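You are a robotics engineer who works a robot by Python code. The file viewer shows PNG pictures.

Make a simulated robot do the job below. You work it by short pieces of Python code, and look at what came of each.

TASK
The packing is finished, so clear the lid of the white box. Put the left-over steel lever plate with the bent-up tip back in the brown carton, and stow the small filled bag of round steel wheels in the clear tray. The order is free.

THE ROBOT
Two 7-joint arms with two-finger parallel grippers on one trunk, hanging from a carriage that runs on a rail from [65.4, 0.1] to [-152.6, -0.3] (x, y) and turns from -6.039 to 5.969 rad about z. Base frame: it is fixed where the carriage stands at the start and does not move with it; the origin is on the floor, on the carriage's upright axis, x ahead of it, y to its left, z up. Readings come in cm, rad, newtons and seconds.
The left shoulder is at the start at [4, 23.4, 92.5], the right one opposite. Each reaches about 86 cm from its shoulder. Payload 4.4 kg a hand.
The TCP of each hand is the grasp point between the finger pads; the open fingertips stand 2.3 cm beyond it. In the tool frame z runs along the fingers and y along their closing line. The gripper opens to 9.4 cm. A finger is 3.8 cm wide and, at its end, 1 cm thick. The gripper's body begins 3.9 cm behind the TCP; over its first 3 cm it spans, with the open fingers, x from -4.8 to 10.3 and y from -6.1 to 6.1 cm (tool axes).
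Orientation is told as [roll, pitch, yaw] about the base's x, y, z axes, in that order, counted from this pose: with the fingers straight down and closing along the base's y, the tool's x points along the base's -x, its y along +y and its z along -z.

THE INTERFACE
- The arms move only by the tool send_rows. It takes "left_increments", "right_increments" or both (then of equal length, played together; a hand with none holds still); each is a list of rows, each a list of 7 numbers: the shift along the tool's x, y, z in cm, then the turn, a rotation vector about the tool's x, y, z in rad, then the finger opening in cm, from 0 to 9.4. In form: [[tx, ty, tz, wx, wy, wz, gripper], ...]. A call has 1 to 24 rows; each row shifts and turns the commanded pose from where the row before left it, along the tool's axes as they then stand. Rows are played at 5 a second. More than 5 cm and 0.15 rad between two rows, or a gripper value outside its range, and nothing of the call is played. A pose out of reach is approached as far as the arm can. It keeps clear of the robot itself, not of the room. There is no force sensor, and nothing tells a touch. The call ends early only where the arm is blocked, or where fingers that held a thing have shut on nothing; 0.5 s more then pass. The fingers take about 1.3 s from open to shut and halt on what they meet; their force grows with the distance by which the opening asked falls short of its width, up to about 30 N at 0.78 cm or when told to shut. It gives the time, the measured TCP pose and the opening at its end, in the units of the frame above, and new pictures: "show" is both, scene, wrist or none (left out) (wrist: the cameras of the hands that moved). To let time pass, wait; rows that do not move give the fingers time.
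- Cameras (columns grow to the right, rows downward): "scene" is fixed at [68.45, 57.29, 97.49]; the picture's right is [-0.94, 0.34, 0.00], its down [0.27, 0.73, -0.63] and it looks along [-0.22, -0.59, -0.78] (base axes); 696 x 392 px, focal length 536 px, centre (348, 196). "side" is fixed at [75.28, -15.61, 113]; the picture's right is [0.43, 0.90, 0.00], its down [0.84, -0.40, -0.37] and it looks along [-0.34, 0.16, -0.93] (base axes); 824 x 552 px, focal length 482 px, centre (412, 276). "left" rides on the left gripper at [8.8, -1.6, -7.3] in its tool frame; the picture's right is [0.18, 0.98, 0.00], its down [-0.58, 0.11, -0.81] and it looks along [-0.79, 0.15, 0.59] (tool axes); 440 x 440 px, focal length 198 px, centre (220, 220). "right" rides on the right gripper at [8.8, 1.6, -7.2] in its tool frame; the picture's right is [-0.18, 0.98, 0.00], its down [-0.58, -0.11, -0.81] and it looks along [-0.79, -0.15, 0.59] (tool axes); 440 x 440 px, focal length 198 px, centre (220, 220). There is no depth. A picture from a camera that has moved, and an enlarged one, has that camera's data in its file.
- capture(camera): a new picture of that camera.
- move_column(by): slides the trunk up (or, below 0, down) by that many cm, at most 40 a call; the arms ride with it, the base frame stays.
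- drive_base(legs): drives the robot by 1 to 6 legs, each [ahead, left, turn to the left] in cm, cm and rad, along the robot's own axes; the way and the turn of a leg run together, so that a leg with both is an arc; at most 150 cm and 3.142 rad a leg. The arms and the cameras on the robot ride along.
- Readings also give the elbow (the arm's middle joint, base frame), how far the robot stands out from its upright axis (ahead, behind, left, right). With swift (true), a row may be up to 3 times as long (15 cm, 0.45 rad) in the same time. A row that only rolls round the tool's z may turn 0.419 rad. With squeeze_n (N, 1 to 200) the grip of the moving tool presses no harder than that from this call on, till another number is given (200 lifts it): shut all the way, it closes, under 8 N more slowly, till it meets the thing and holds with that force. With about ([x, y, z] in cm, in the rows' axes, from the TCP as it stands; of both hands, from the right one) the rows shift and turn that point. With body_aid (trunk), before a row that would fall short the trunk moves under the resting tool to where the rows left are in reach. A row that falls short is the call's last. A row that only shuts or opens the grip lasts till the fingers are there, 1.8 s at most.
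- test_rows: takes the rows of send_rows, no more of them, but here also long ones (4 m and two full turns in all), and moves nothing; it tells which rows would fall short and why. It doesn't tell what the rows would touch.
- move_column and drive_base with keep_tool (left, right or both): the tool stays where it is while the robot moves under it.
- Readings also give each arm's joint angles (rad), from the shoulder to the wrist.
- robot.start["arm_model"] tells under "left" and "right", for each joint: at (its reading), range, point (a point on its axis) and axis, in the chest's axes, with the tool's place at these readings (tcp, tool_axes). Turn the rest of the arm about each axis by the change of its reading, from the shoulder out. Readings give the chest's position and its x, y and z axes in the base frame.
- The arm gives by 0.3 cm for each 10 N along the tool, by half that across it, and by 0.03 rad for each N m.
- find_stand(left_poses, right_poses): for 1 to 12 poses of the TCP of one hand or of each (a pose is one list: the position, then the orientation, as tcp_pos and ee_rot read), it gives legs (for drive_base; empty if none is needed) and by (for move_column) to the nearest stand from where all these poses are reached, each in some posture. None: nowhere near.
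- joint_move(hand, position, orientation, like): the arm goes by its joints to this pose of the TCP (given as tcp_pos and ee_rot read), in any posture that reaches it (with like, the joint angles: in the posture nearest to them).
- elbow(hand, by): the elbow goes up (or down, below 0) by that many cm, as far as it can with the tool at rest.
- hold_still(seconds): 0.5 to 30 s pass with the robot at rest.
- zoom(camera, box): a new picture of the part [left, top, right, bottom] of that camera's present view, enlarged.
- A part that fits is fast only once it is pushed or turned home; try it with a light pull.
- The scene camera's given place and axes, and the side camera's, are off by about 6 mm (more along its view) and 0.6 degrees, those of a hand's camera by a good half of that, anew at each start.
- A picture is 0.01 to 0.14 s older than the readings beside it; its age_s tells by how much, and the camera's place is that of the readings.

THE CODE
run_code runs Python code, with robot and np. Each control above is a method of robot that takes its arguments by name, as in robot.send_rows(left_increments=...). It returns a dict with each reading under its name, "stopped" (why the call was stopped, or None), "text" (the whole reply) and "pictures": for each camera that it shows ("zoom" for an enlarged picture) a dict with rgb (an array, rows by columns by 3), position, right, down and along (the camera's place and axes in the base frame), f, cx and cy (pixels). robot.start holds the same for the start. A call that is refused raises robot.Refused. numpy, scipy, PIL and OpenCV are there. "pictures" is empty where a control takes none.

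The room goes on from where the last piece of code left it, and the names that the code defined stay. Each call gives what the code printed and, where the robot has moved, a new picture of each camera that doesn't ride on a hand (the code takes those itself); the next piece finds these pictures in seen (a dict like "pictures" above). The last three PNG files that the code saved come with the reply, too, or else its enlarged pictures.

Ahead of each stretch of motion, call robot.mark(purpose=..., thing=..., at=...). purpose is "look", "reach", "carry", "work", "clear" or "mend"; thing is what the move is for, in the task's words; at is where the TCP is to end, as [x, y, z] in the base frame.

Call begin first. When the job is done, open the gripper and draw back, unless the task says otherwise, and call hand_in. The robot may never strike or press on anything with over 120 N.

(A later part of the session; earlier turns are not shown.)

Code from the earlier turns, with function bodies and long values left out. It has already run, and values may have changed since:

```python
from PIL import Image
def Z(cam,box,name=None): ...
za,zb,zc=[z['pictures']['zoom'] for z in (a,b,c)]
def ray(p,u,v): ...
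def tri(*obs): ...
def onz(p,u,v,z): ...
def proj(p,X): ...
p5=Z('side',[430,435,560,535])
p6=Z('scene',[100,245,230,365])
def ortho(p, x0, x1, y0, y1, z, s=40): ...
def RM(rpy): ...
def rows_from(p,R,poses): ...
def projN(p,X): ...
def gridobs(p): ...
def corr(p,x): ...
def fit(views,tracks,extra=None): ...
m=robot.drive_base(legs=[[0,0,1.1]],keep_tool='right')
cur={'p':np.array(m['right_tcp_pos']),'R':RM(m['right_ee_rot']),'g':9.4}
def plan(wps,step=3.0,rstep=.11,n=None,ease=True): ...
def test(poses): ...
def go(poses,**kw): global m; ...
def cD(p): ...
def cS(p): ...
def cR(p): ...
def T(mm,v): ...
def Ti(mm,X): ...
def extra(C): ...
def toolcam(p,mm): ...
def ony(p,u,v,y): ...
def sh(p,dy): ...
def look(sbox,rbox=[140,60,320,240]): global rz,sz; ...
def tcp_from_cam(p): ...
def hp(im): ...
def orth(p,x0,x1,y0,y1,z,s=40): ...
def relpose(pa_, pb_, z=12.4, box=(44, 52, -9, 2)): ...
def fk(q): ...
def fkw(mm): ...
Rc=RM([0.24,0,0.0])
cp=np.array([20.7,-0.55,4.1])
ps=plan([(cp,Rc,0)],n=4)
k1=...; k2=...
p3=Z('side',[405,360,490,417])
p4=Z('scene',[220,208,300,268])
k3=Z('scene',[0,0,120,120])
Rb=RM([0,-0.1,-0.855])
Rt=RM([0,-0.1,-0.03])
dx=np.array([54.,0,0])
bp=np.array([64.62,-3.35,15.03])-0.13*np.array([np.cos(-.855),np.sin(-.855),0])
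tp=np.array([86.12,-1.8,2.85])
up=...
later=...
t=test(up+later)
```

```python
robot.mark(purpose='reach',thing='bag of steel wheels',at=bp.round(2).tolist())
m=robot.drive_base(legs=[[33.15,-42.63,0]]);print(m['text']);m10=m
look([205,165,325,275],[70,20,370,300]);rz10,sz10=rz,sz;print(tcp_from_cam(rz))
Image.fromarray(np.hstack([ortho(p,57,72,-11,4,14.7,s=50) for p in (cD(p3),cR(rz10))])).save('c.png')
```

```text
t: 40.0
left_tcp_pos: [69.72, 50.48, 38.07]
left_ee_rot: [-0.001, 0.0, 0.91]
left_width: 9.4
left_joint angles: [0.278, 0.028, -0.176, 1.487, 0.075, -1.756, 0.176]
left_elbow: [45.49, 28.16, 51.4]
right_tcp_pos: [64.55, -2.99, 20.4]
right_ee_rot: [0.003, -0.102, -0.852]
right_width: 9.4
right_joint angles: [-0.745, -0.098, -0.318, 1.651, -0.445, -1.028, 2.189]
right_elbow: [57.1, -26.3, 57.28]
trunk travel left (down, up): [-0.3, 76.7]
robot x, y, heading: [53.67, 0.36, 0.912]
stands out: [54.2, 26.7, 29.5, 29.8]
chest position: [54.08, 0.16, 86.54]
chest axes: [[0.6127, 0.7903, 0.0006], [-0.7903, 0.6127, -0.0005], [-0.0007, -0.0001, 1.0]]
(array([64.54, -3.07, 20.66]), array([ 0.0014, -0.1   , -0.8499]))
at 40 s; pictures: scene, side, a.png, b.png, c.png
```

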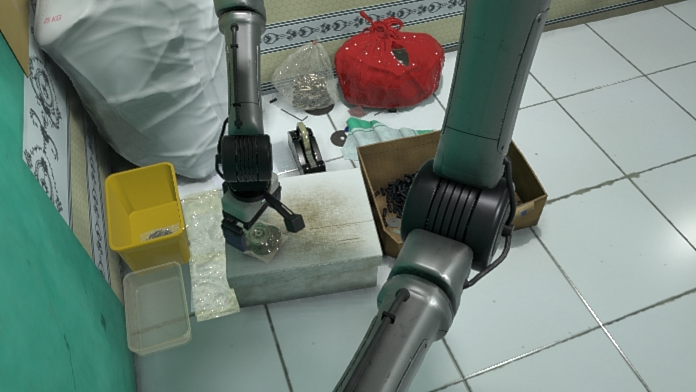

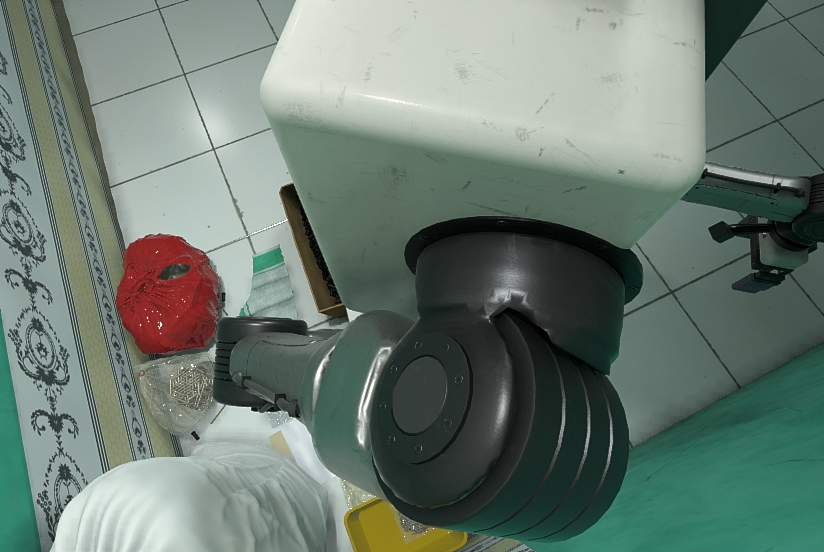

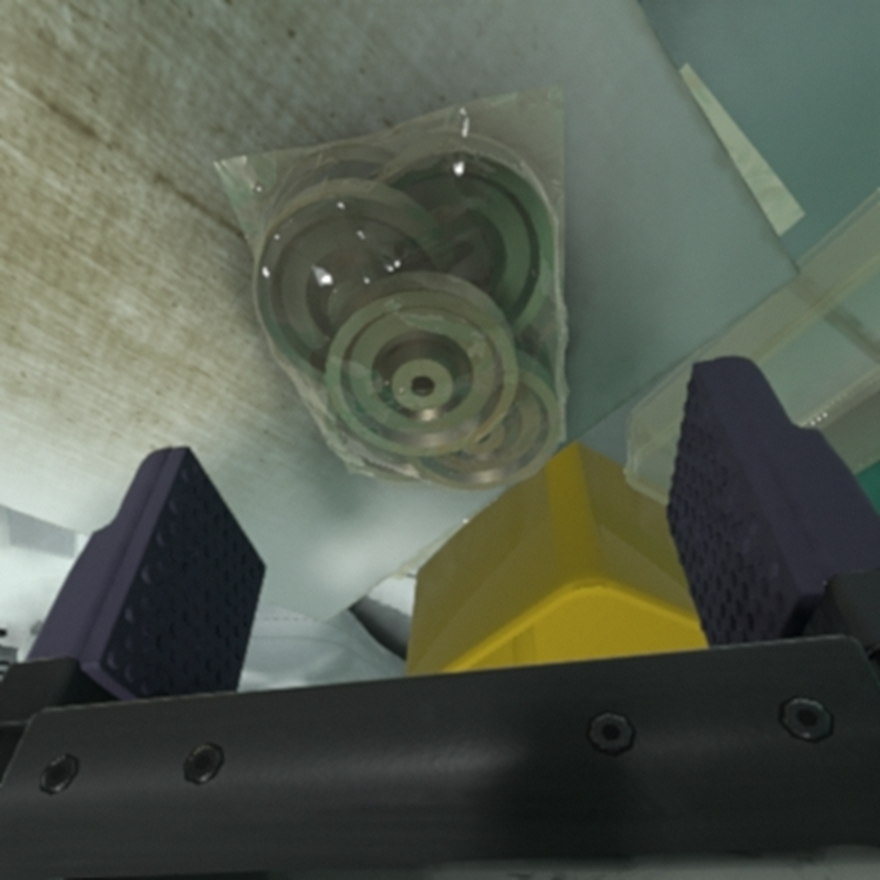

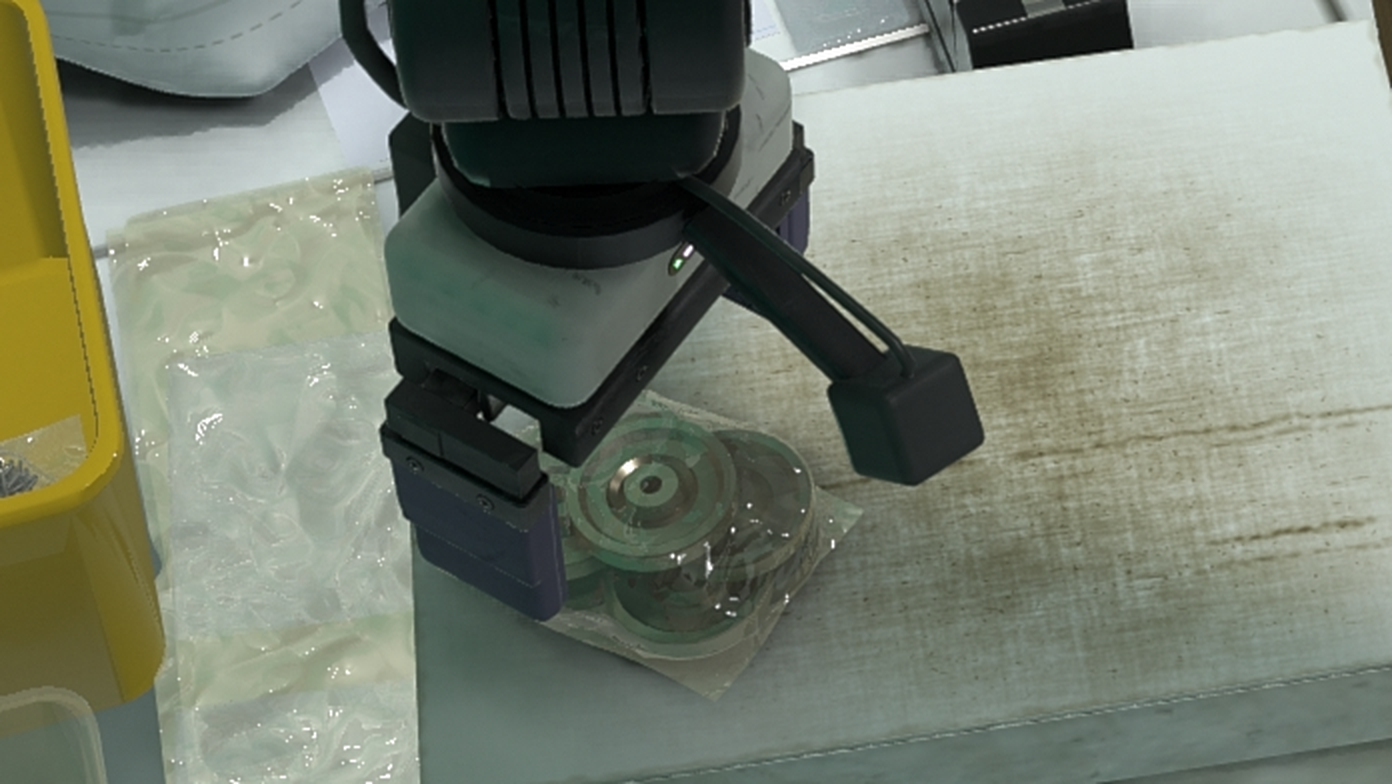

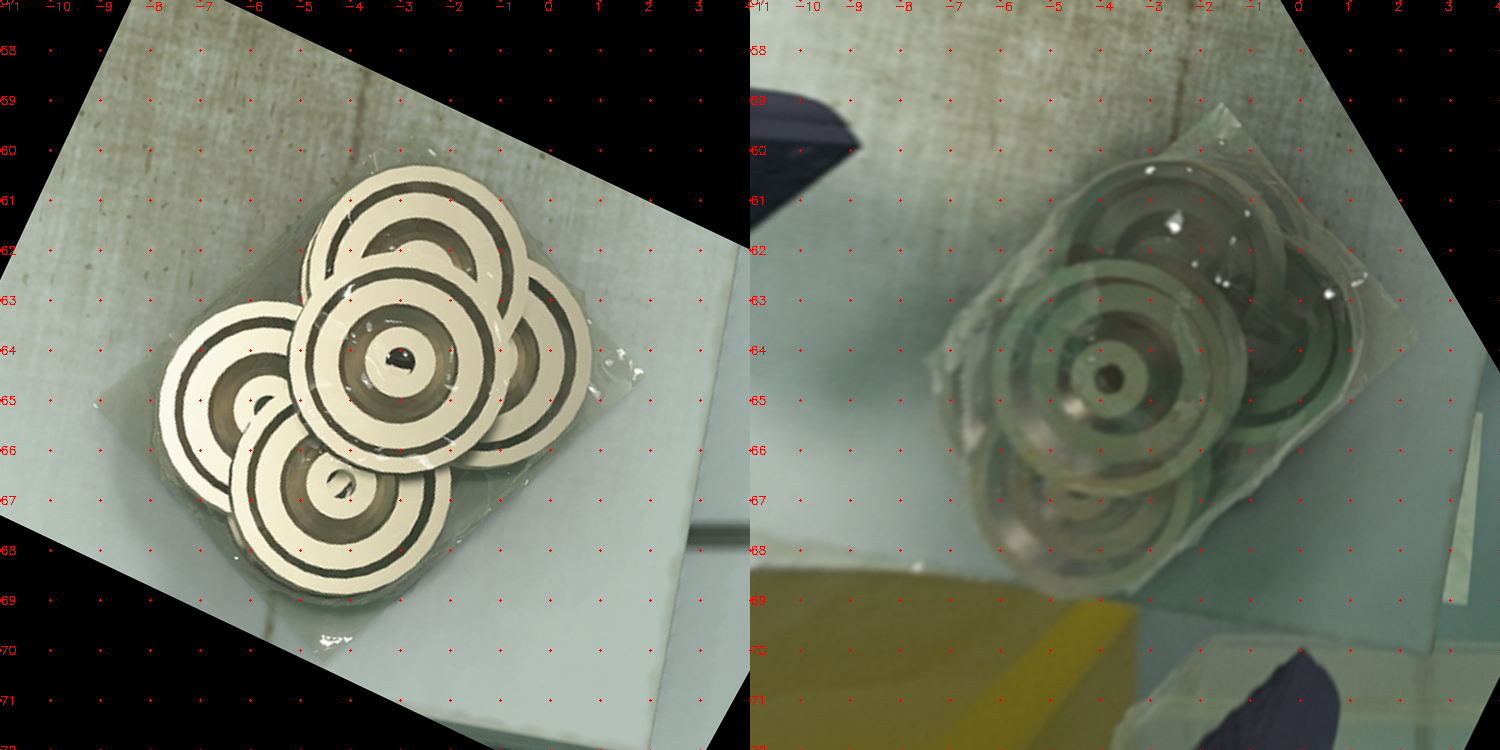

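```python
print(onz(cR(rz10),423/2,385/2,15.5))
cur.update(p=np.array([64.57,-3.08,20.53]),R=RM([0,-0.1,-0.854]))
robot.mark(purpose='reach',thing='bag of steel wheels',at=bp.round(2).tolist())
go(plan([(bp+[0,0,2.5],Rb,9.4),(bp,Rb,9.4)],n=6)+[(bp,Rb,0)],squeeze_n=25)
m11=m;look([205,175,325,285],[70,20,370,300]);rz11,sz11=rz,sz;print(tcp_from_cam(rz))
```

```text
[64.26 -3.24 15.5 ]
t: 45.0
right_tcp_pos: [64.34, -3.18, 14.91]
right_ee_rot: [0.001, -0.1, -0.854]
right_width: 0.66
right_joint angles: [-0.646, -0.117, -0.276, 1.408, -0.456, -0.89, 2.232]
right_elbow: [58.68, -23.96, 55.32]
right joints allow a turn about the tool's z of: [0.0, -6.283]
trunk travel left (down, up): [-0.3, 76.7]
robot x, y, heading: [53.67, 0.36, 0.912]
stands out: [54.1, 23.6, 29.6, 29.8]
chest position: [53.87, 0.02, 86.54]
chest axes: [[0.6126, 0.7904, 0.0001], [-0.7904, 0.6126, -0.0001], [-0.0001, 0.0, 1.0]]
aim [64.53 -3.25 15.03] stopped None
(array([64.31, -3.22, 15.  ]), array([-0.0013, -0.0979, -0.8543]))
at 45 s; pictures: scene, side, a.png, b.png
```

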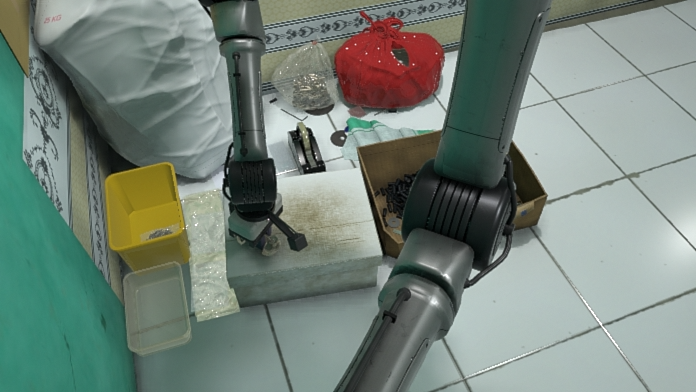

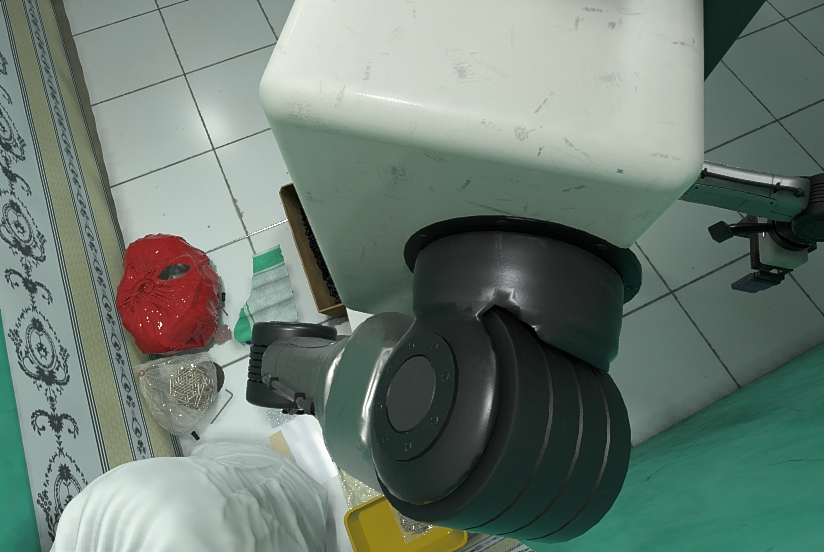

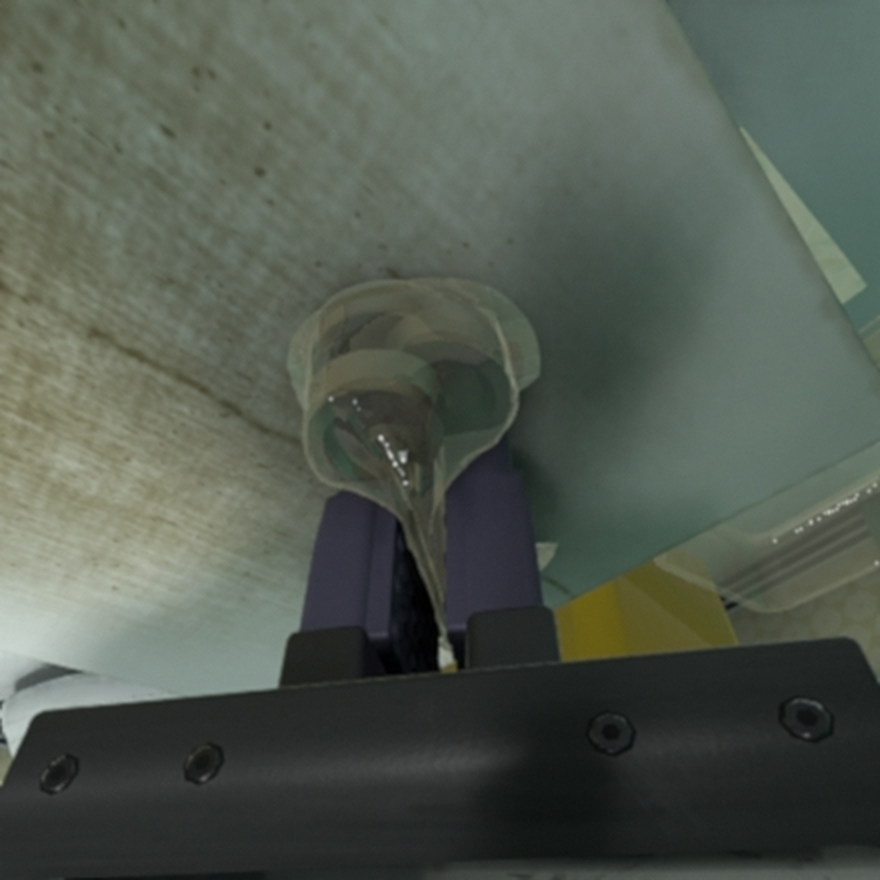

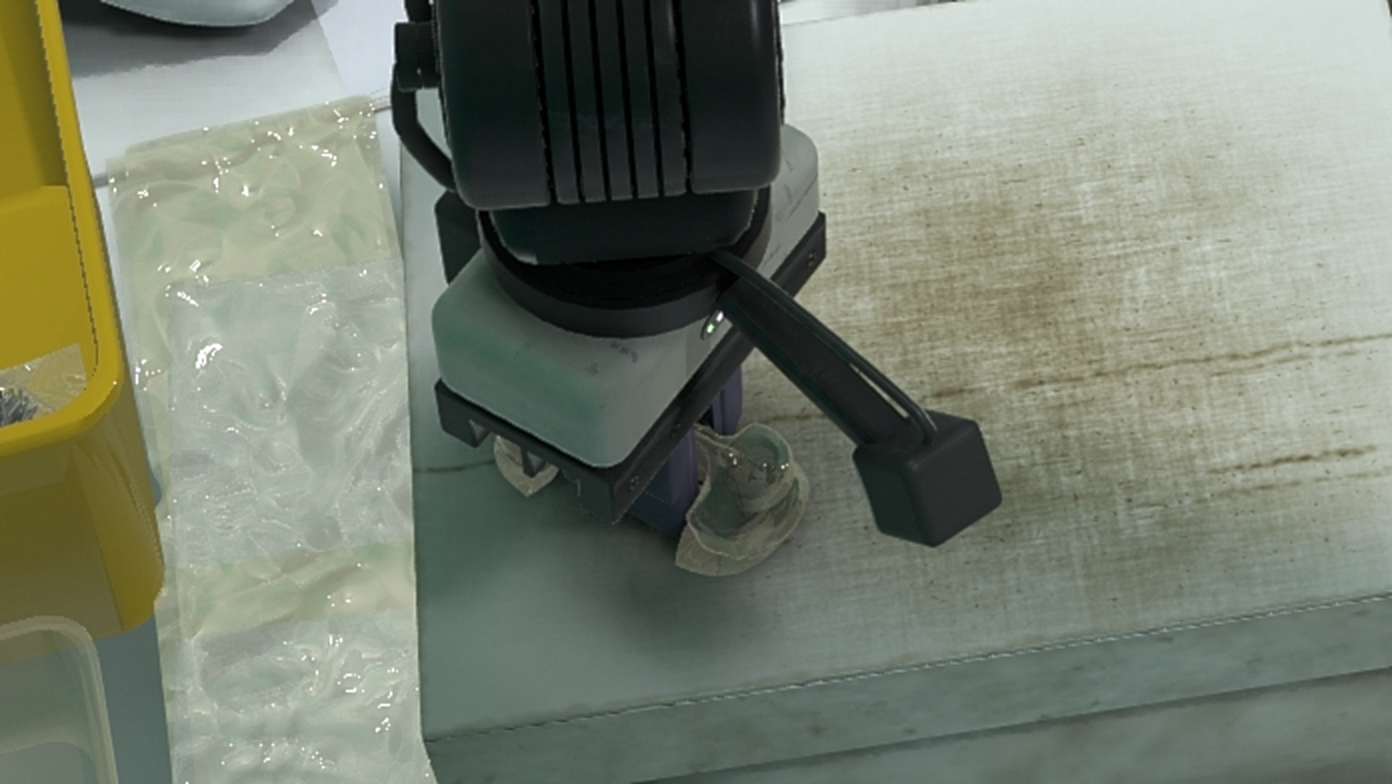

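```python
def Tc(X): return (cur['R'].T@(np.array(X)-cur['p'])).round(2)
for u,v in ((420,278),(289,360),(540,360),(340,290),(500,290)):
    X=onz(cR(rz11),u/2,v/2,13.0);print(X,Ti(m11,X))
for u,v in ((495,450),(525,495),(808,495),(770,560),(678,568)):
    X=onz(cS(sz11),u/2,v/2,13.0);print(X,Ti(m11,X))
look([225,220,295,265],[150,90,290,260])
```

```text
[61.92  0.3  13.  ] [4.38 0.46 1.48]
[60.72 -1.91 13.  ] [ 3.51 -1.9   1.57]
[64.25  0.11 13.  ] [2.72 2.09 1.65]
[61.   -0.44 13.  ] [ 4.43 -0.72  1.47]
[63.01  0.73 13.  ] [3.99 1.56 1.52]
[68.35 -5.21 13.  ] [-3.95  1.69  2.32]
[67.93 -3.52 13.  ] [-2.41  2.48  2.16]
[60.94 -0.93 13.  ] [ 4.1  -1.09  1.51]
[62.41  0.7  13.  ] [4.36 1.09 1.48]
[64.72  0.11 13.  ] [2.41 2.45 1.68]
at 45 s; pictures: a.png, b.png
```

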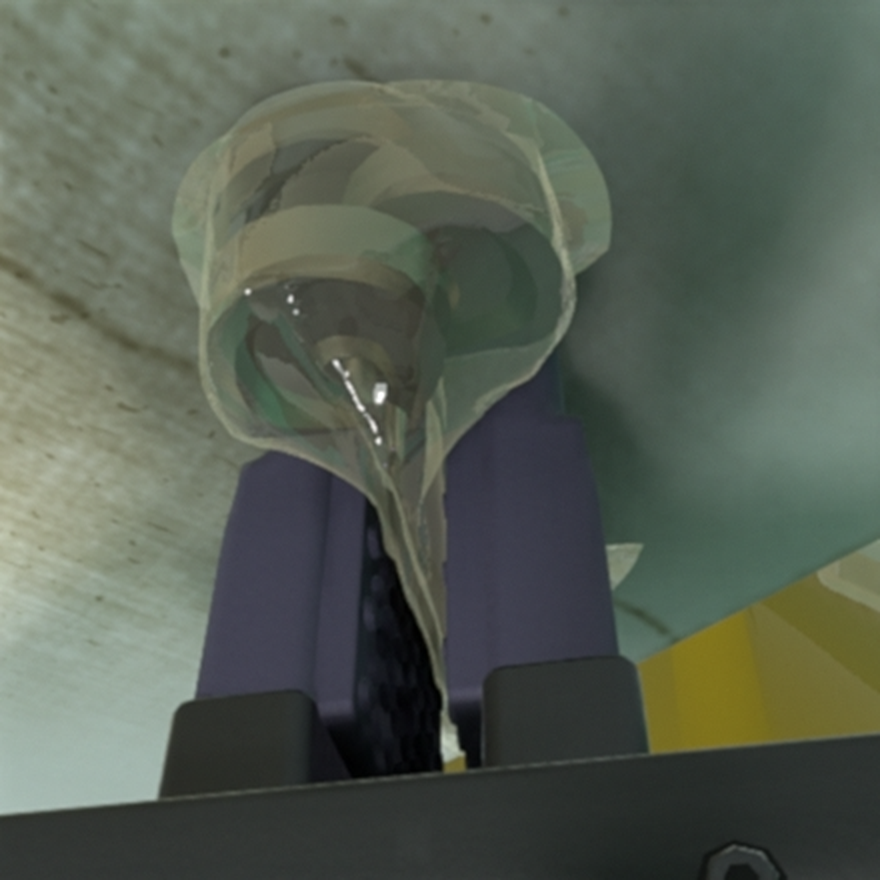

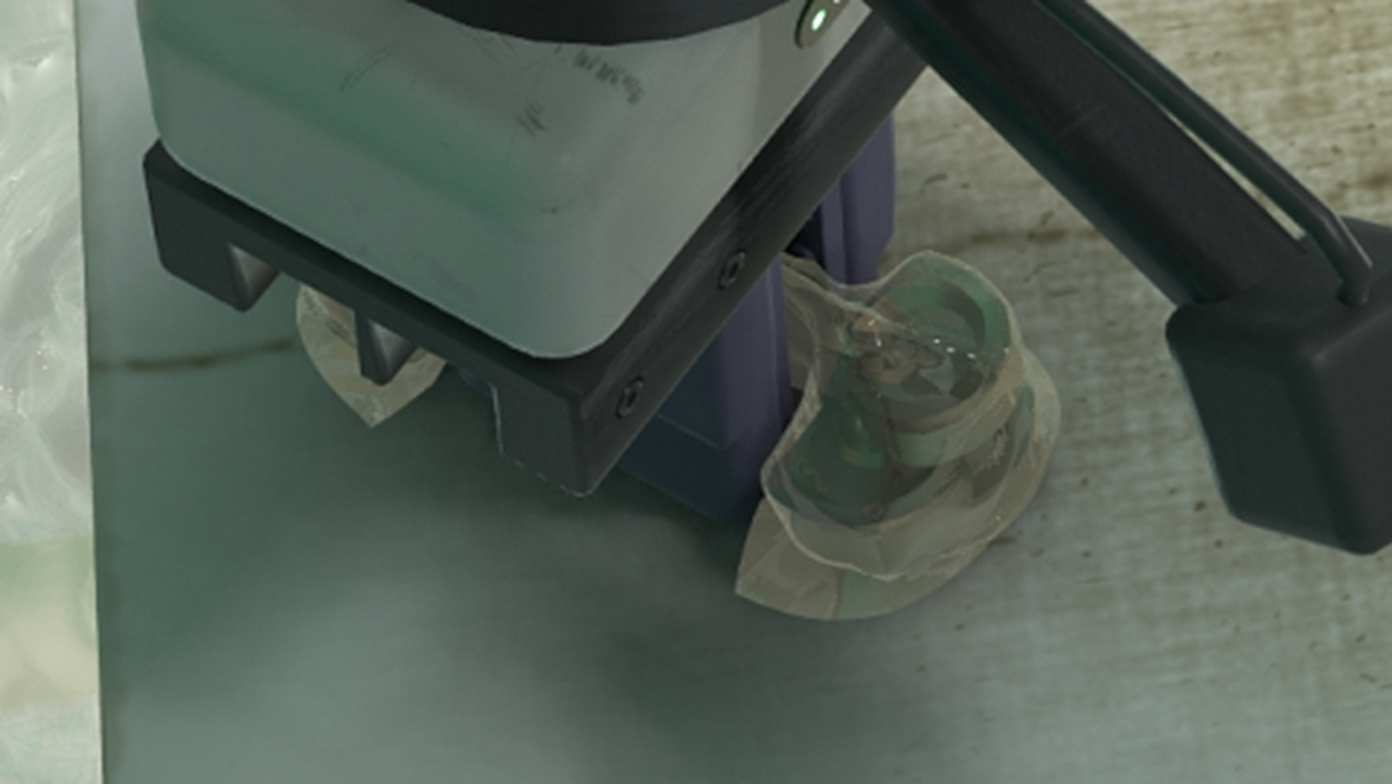

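```python
robot.mark(purpose='carry',thing='bag of steel wheels',at=tp.tolist())
go(plan([(bp+[0.1,0,1.8],Rb,0),([66.2,-3.0,18.6],RM([0,-.1,-.78]),0)],step=1.3),squeeze_n=16)
m12=m;look([195,175,305,275],[70,20,370,300]);rz12,sz12=rz,sz;print(tcp_from_cam(rz))
```

```text
t: 46.6
right_tcp_pos: [66.0, -2.91, 18.56]
right_ee_rot: [-0.001, -0.101, -0.776]
right_width: 0.63
right_joint angles: [-0.691, -0.065, -0.314, 1.587, -0.407, -1.005, 2.129]
right_elbow: [59.12, -26.25, 55.88]
right joints allow a turn about the tool's z of: [0.175, -6.283]
trunk travel left (down, up): [-0.3, 76.7]
robot x, y, heading: [53.68, 0.36, 0.912]
stands out: [54.1, 25.3, 29.6, 29.5]
chest position: [53.88, 0.02, 86.54]
chest axes: [[0.6126, 0.7904, 0.0001], [-0.7904, 0.6126, -0.0001], [-0.0001, 0.0, 1.0]]
aim [66.2 -3.  18.6] stopped None
(array([66.12, -2.86, 18.6 ]), array([-0.0015, -0.0991, -0.7731]))
at 47 s; pictures: scene, side, a.png, b.png
```

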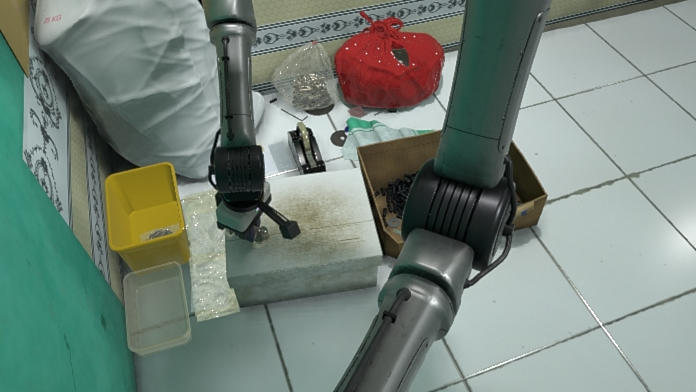

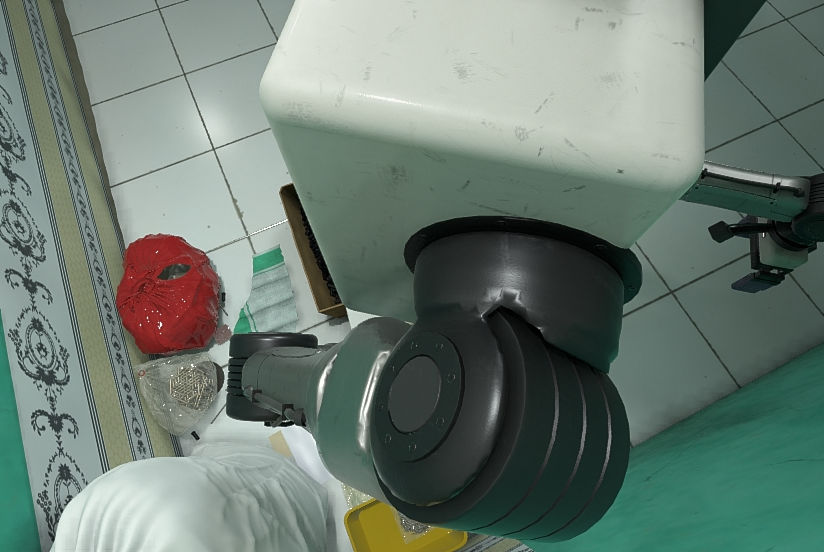

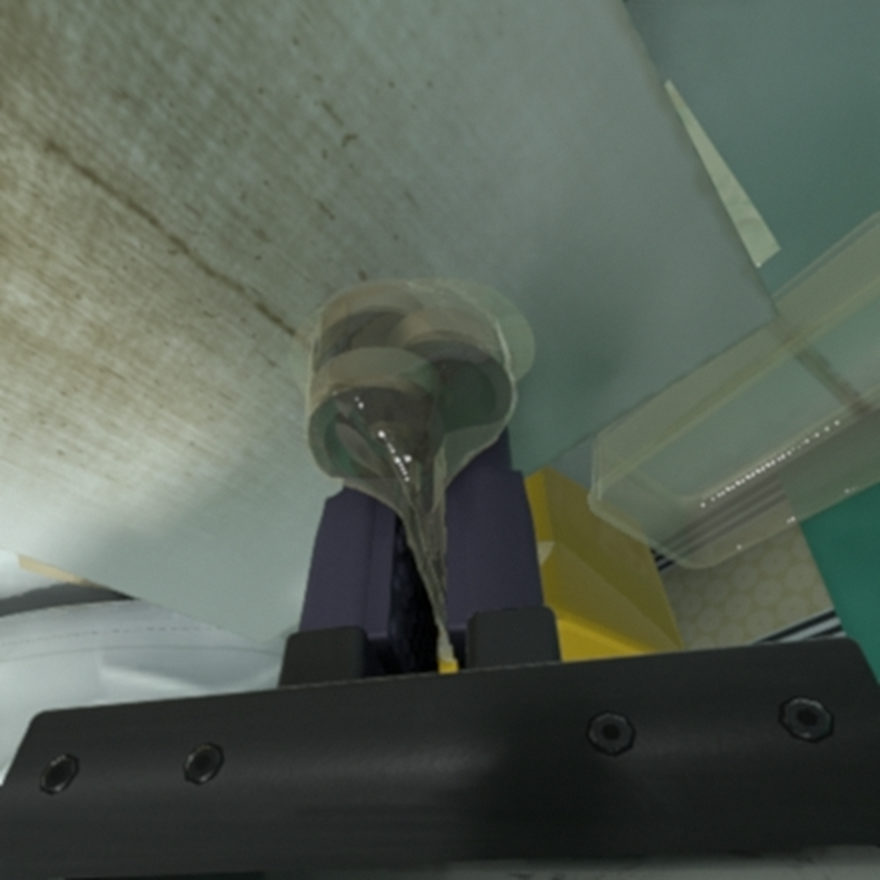

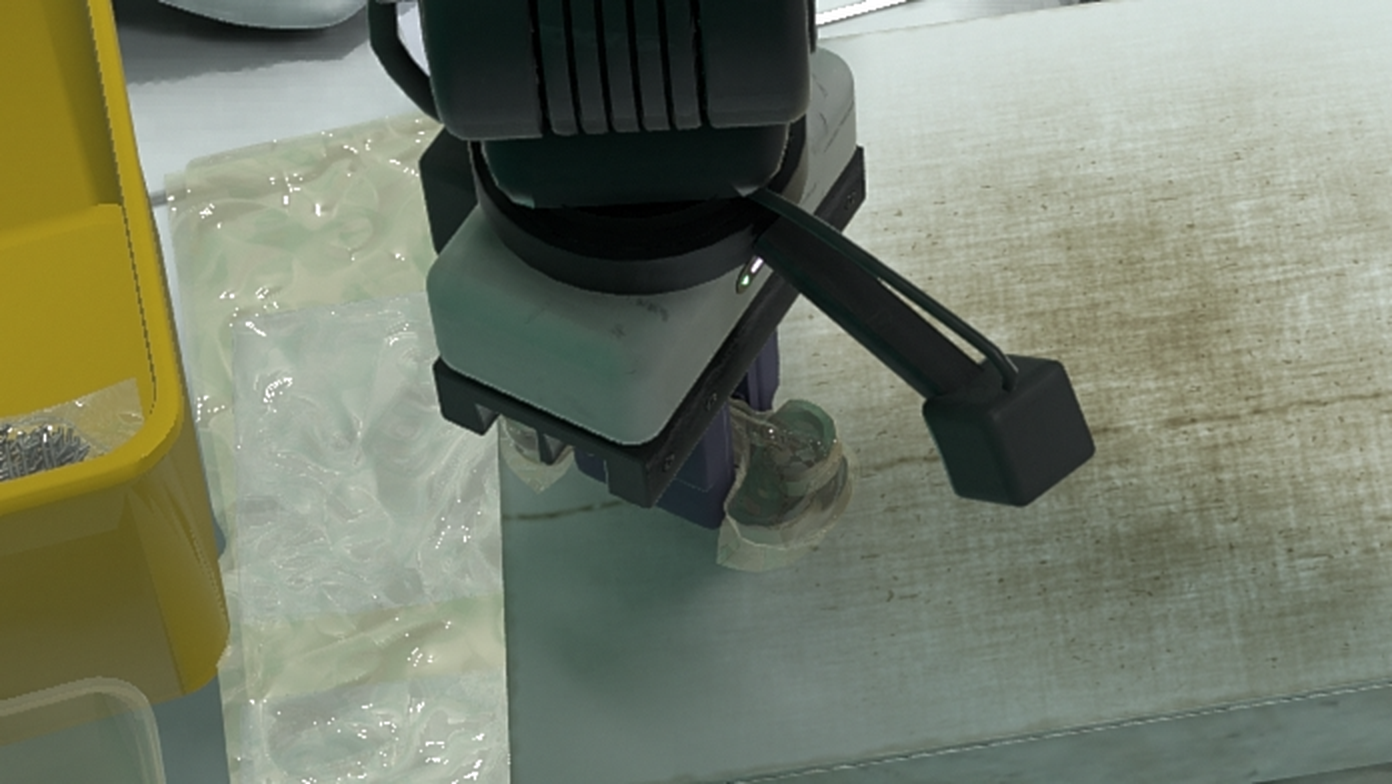

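```python
tp=np.array([86.2,-1.8,2.9])
robot.mark(purpose='carry',thing='bag of steel wheels',at=tp.tolist())
ps=plan([([77,-2.2,18.7],RM([0,-.1,-.3]),0),([84.8,-1.8,14.5],RM([0,-.1,-.05]),0),([86.15,-1.8,8.3],Rt,0)],step=2.5)
t=test(ps+[(tp,Rt,0)]);print(len(ps),t)
if 'every row' in t:
    go(ps);m13=m;look([90,190,260,365],[70,0,370,300]);rz13,sz13=rz,sz;print(tcp_from_cam(rz))
    Image.fromarray(np.hstack([ortho(p,78,95,-13,10,4.4) for p in (cR(rz13),cS(sz13))])).save('c.png')
```

```text
14 every row is in reach
t: 49.8
right_tcp_pos: [85.76, -1.41, 8.22]
right_ee_rot: [0.005, -0.1, -0.032]
right_width: 0.63
right_joint angles: [-0.22, 0.267, -0.478, 1.054, 0.044, -0.721, 1.44]
right_elbow: [78.32, -20.52, 50.55]
right joints allow a turn about the tool's z of: [2.269, -6.109]
trunk travel left (down, up): [-0.3, 76.7]
robot x, y, heading: [53.68, 0.36, 0.912]
stands out: [54.1, 9.7, 29.6, 39.4]
chest position: [53.85, 0.03, 86.59]
chest axes: [[0.6126, 0.7904, 0.0], [-0.7904, 0.6126, 0.0002], [0.0001, -0.0001, 1.0]]
aim [86.15 -1.8   8.3 ] stopped None
(array([85.98, -1.29,  8.12]), array([ 0.0045, -0.0999, -0.028 ]))
at 50 s; pictures: scene, side, a.png, b.png, c.png
```

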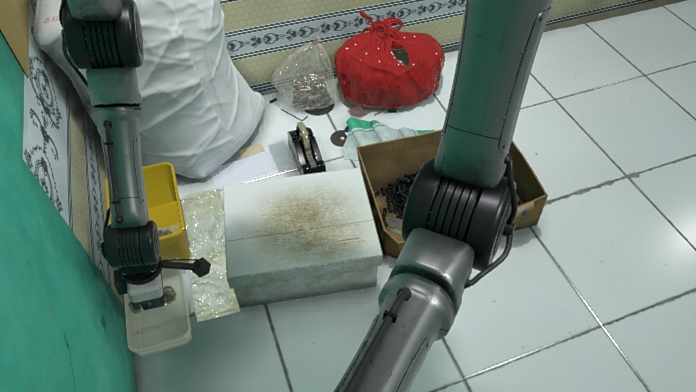

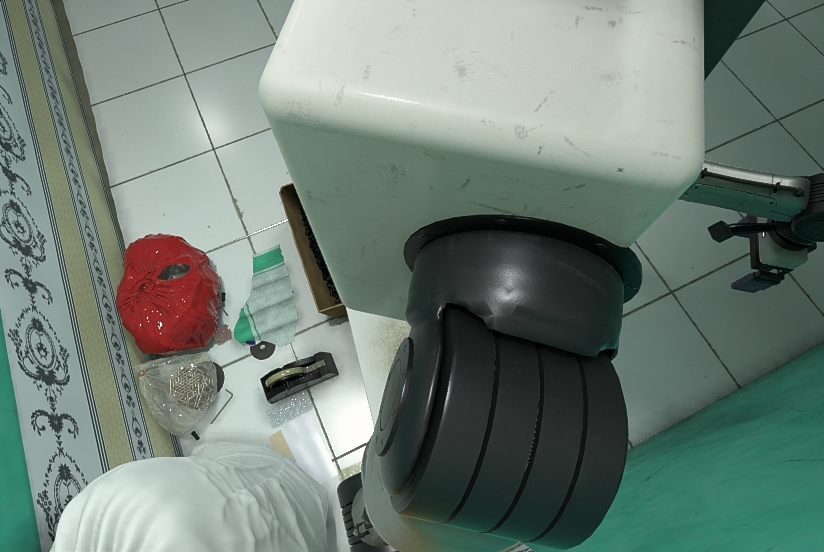

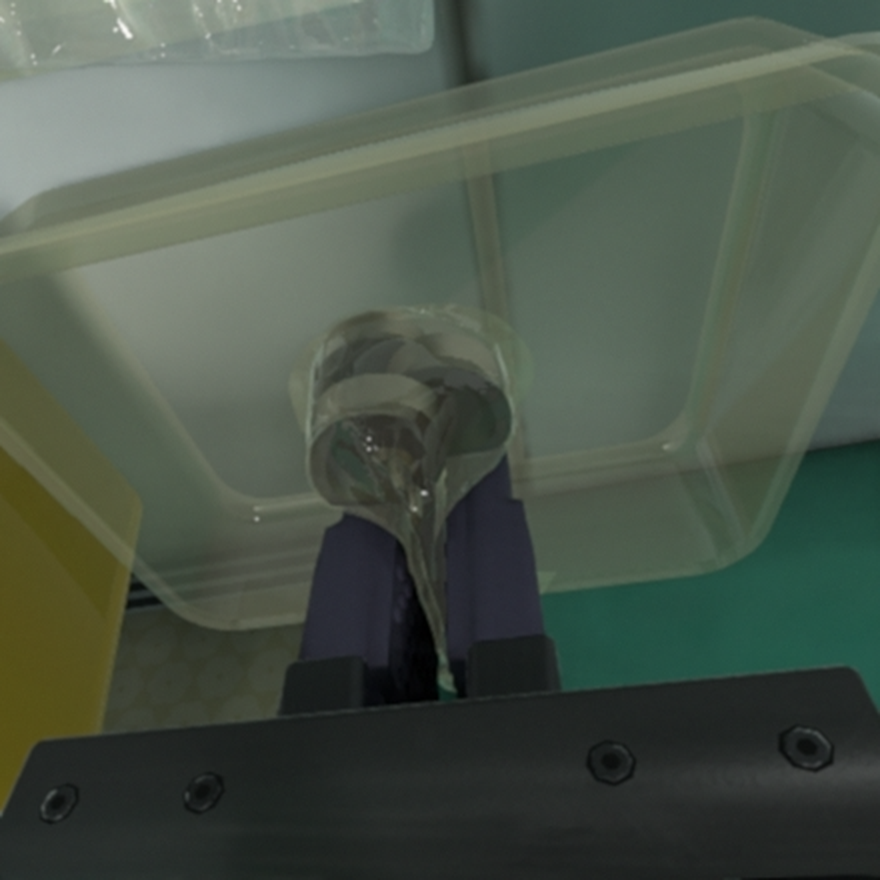

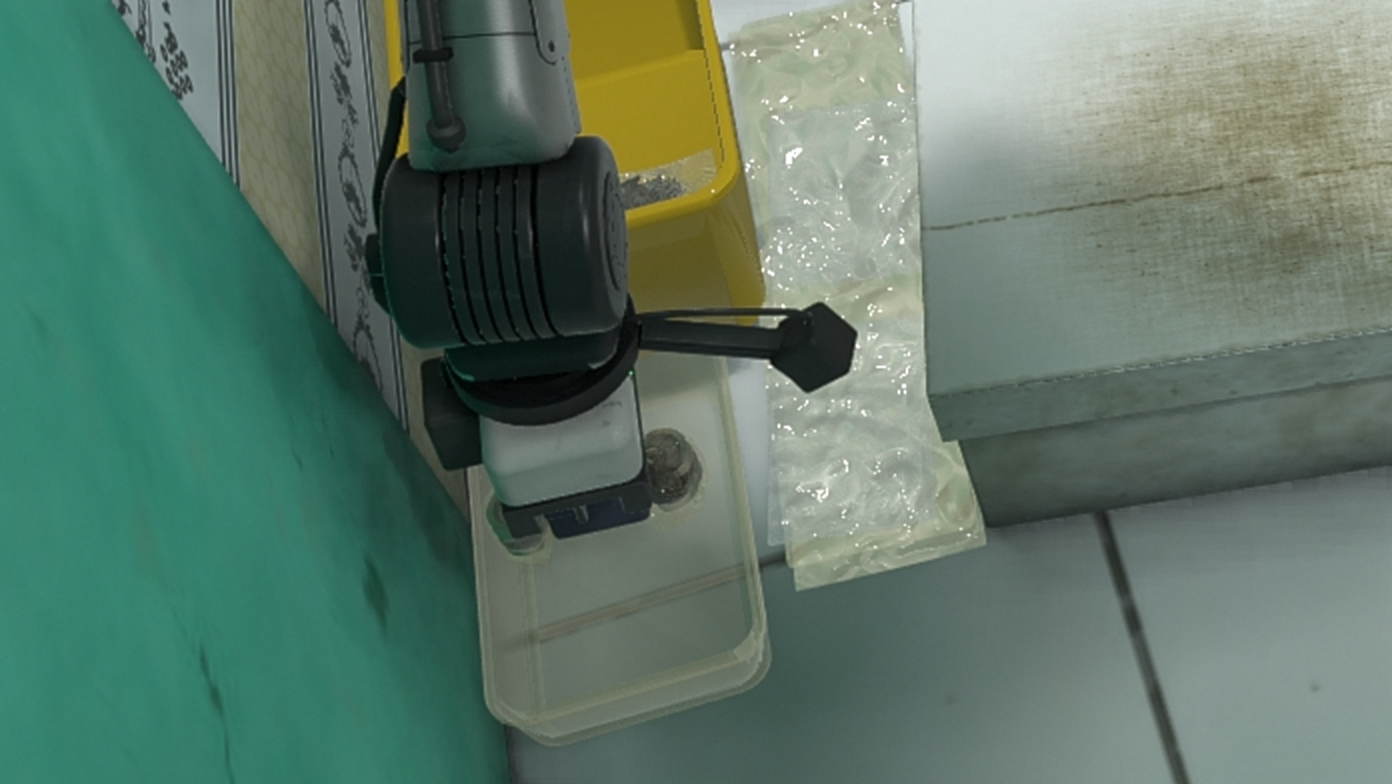

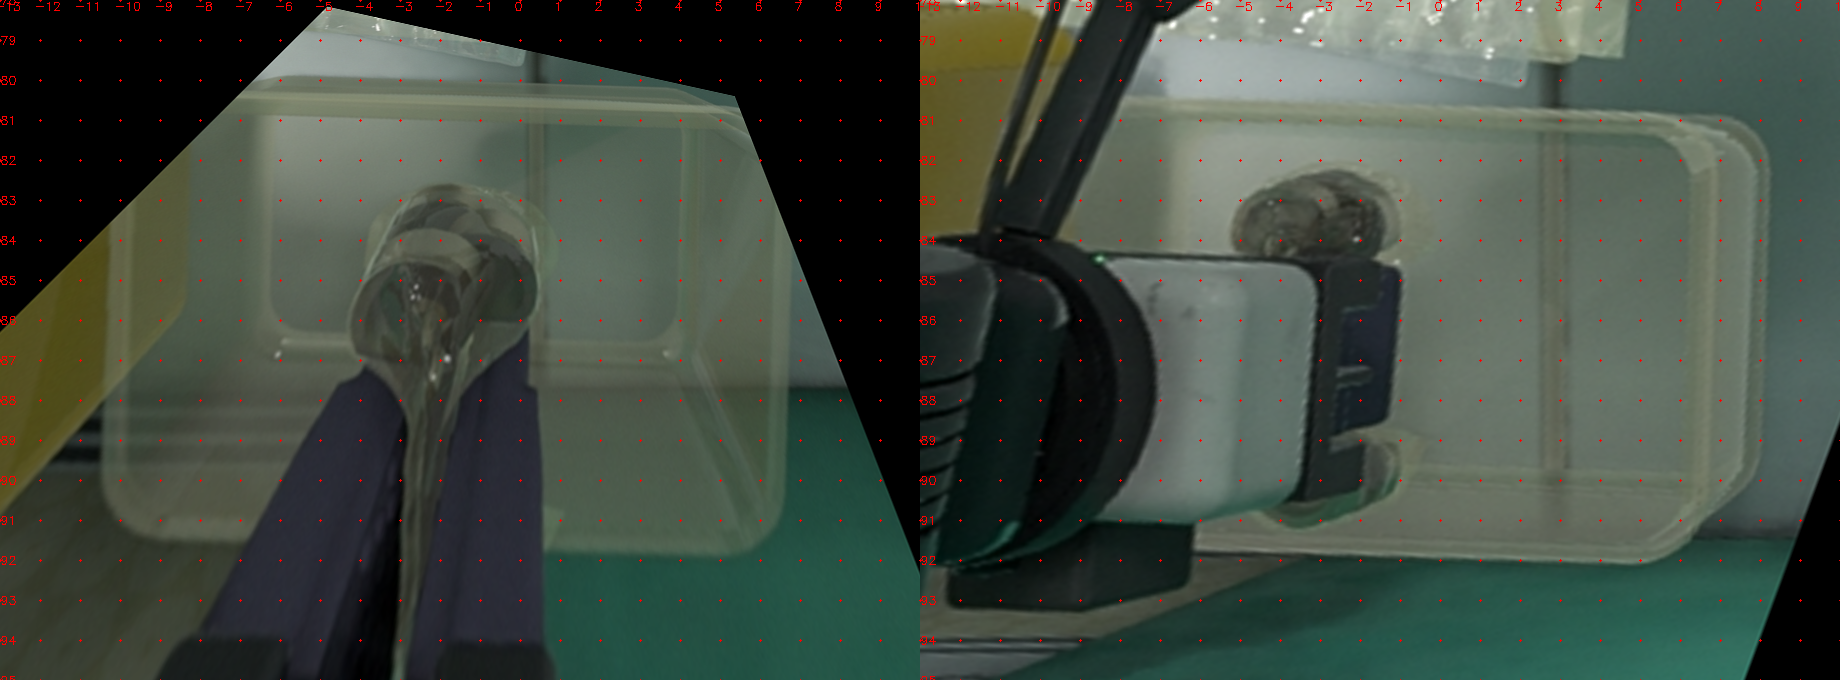

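```python
tp=np.array([86.17,-2.1,3.0])
robot.mark(purpose='carry',thing='bag of steel wheels',at=tp.tolist())
go(plan([(tp,Rt,0)],n=6))
if not m['stopped'] and abs(m['right_tcp_pos'][2]-3.0)<.45:
    robot.mark(purpose='clear',thing='bag of steel wheels',at=tp.tolist())
    go([(tp,Rt,8.6)])
m14=m;look([90,220,230,365],[70,0,370,300]);rz14,sz14=rz,sz
```

```text
t: 51.6
right_tcp_pos: [85.97, -1.92, 3.04]
right_ee_rot: [0.003, -0.1, -0.032]
right_width: 0.63
right_joint angles: [-0.049, 0.157, -0.485, 0.586, 0.037, -0.452, 1.407]
right_elbow: [78.86, -12.86, 49.44]
right joints allow a turn about the tool's z of: [2.793, -5.934]
trunk travel left (down, up): [-0.3, 76.7]
robot x, y, heading: [53.68, 0.36, 0.912]
stands out: [54.1, 9.4, 29.6, 34.9]
chest position: [53.87, 0.0, 86.59]
chest axes: [[0.6126, 0.7904, -0.0001], [-0.7904, 0.6126, -0.0001], [0.0, 0.0001, 1.0]]
aim [86.17 -2.1   3.  ] stopped None
t: 53.2
right_tcp_pos: [85.97, -1.9, 3.03]
right_ee_rot: [0.003, -0.099, -0.032]
right_width: 8.64
right_joint angles: [-0.049, 0.157, -0.485, 0.585, 0.04, -0.452, 1.403]
right_elbow: [78.86, -12.86, 49.44]
right joints allow a turn about the tool's z of: [2.793, -5.934]
trunk travel left (down, up): [-0.3, 76.7]
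robot x, y, heading: [53.68, 0.36, 0.912]
stands out: [54.1, 9.4, 29.6, 34.9]
chest position: [53.87, 0.02, 86.59]
chest axes: [[0.6126, 0.7904, 0.0], [-0.7904, 0.6126, 0.0], [0.0, 0.0, 1.0]]
aim [86.17 -2.1   3.  ] stopped None
at 53 s; pictures: scene, side, a.png, b.png
```

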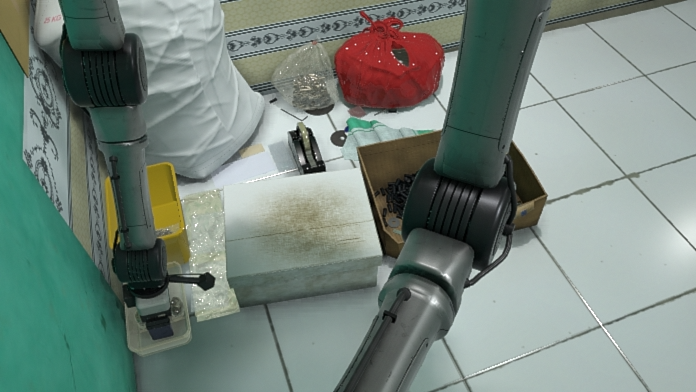

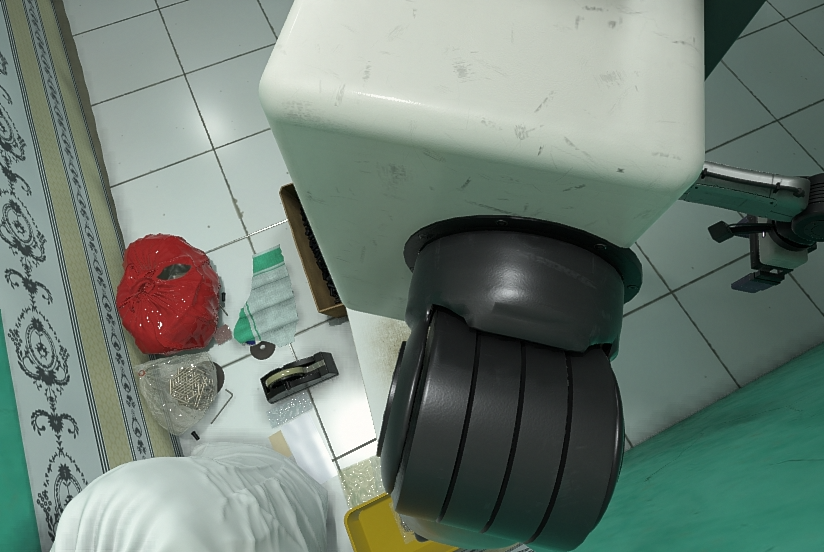

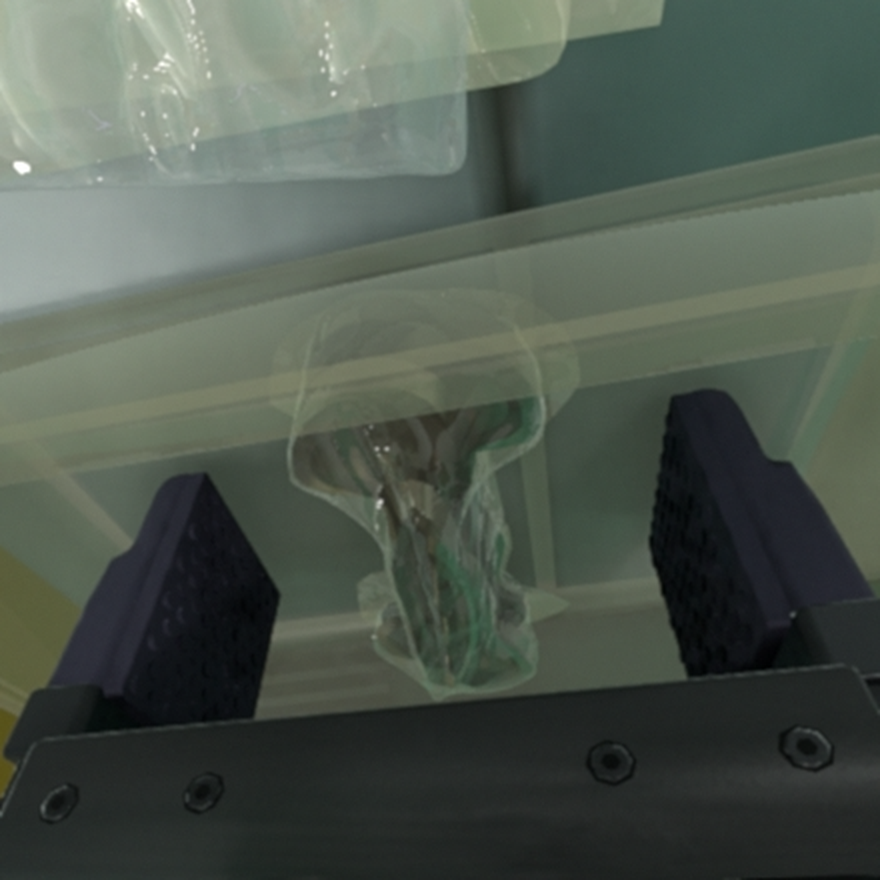

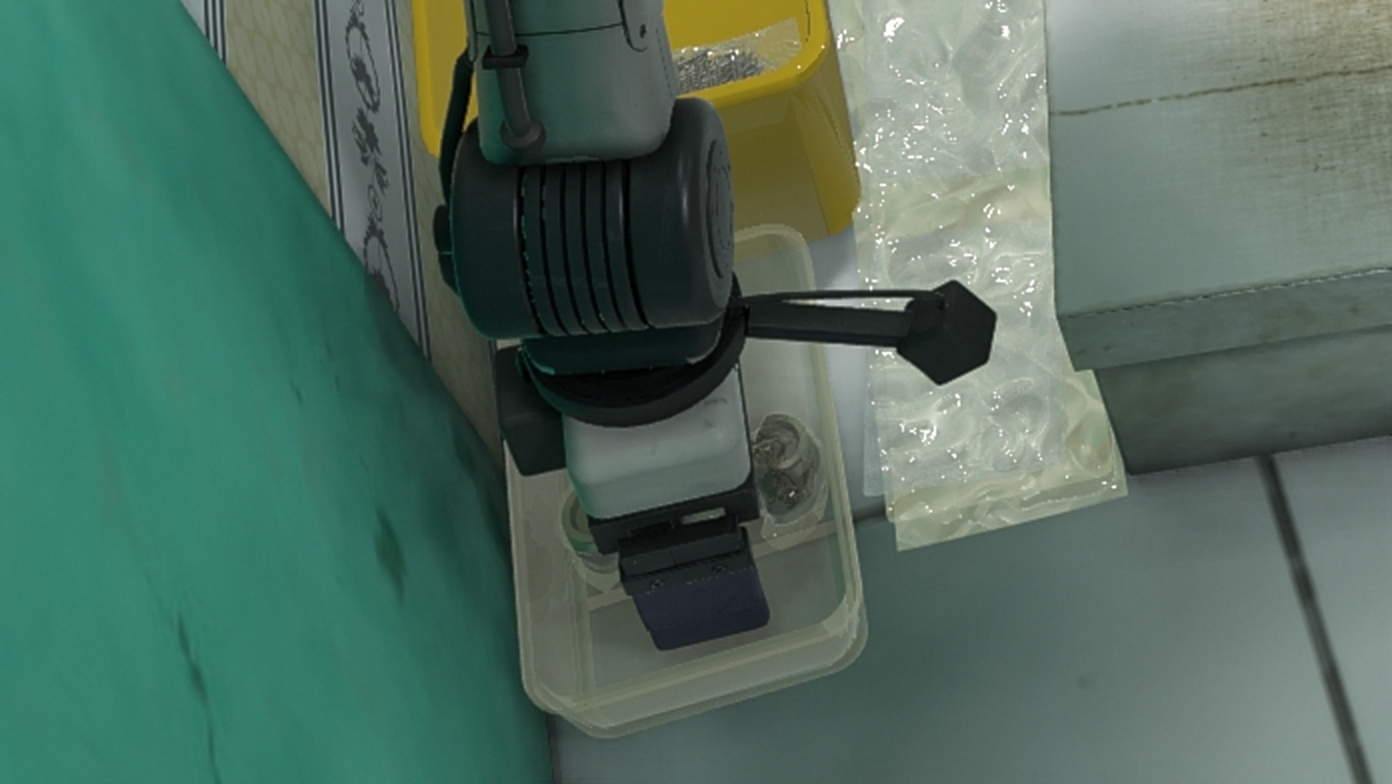

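```python
ep=[79.0,-2.1,22.0]
robot.mark(purpose='clear',thing='bag of steel wheels',at=ep)
ps=plan([([85.7,-2.1,10.5],Rt,8.6),(ep,Rt,9.4)],step=3.0)
t=test(ps);print(t)
if 'every row' in t: go(ps)
m15=m;look([105,255,215,360],[120,60,320,260]);rz15,sz15=rz,sz
Image.fromarray(np.hstack([ortho(p,78,95,-13,10,4.4) for p in (cS(p6),cS(sz15))])).save('c.png')
```

```text
every row is in reach
t: 55.6
right_tcp_pos: [78.82, -1.92, 21.9]
right_ee_rot: [0.004, -0.099, -0.026]
right_width: 9.33
right_joint angles: [-0.525, 0.344, -0.471, 1.765, -0.075, -1.138, 1.545]
right_elbow: [74.22, -30.05, 54.2]
right joints allow a turn about the tool's z of: [1.396, -6.109]
trunk travel left (down, up): [-0.3, 76.7]
robot x, y, heading: [53.68, 0.36, 0.912]
stands out: [54.1, 19.6, 29.6, 42.3]
chest position: [53.83, 0.02, 86.56]
chest axes: [[0.6126, 0.7904, -0.0002], [-0.7904, 0.6126, 0.0002], [0.0003, 0.0, 1.0]]
aim [79.  -2.1 22. ] stopped None
at 56 s; pictures: scene, side, a.png, b.png, c.png
```

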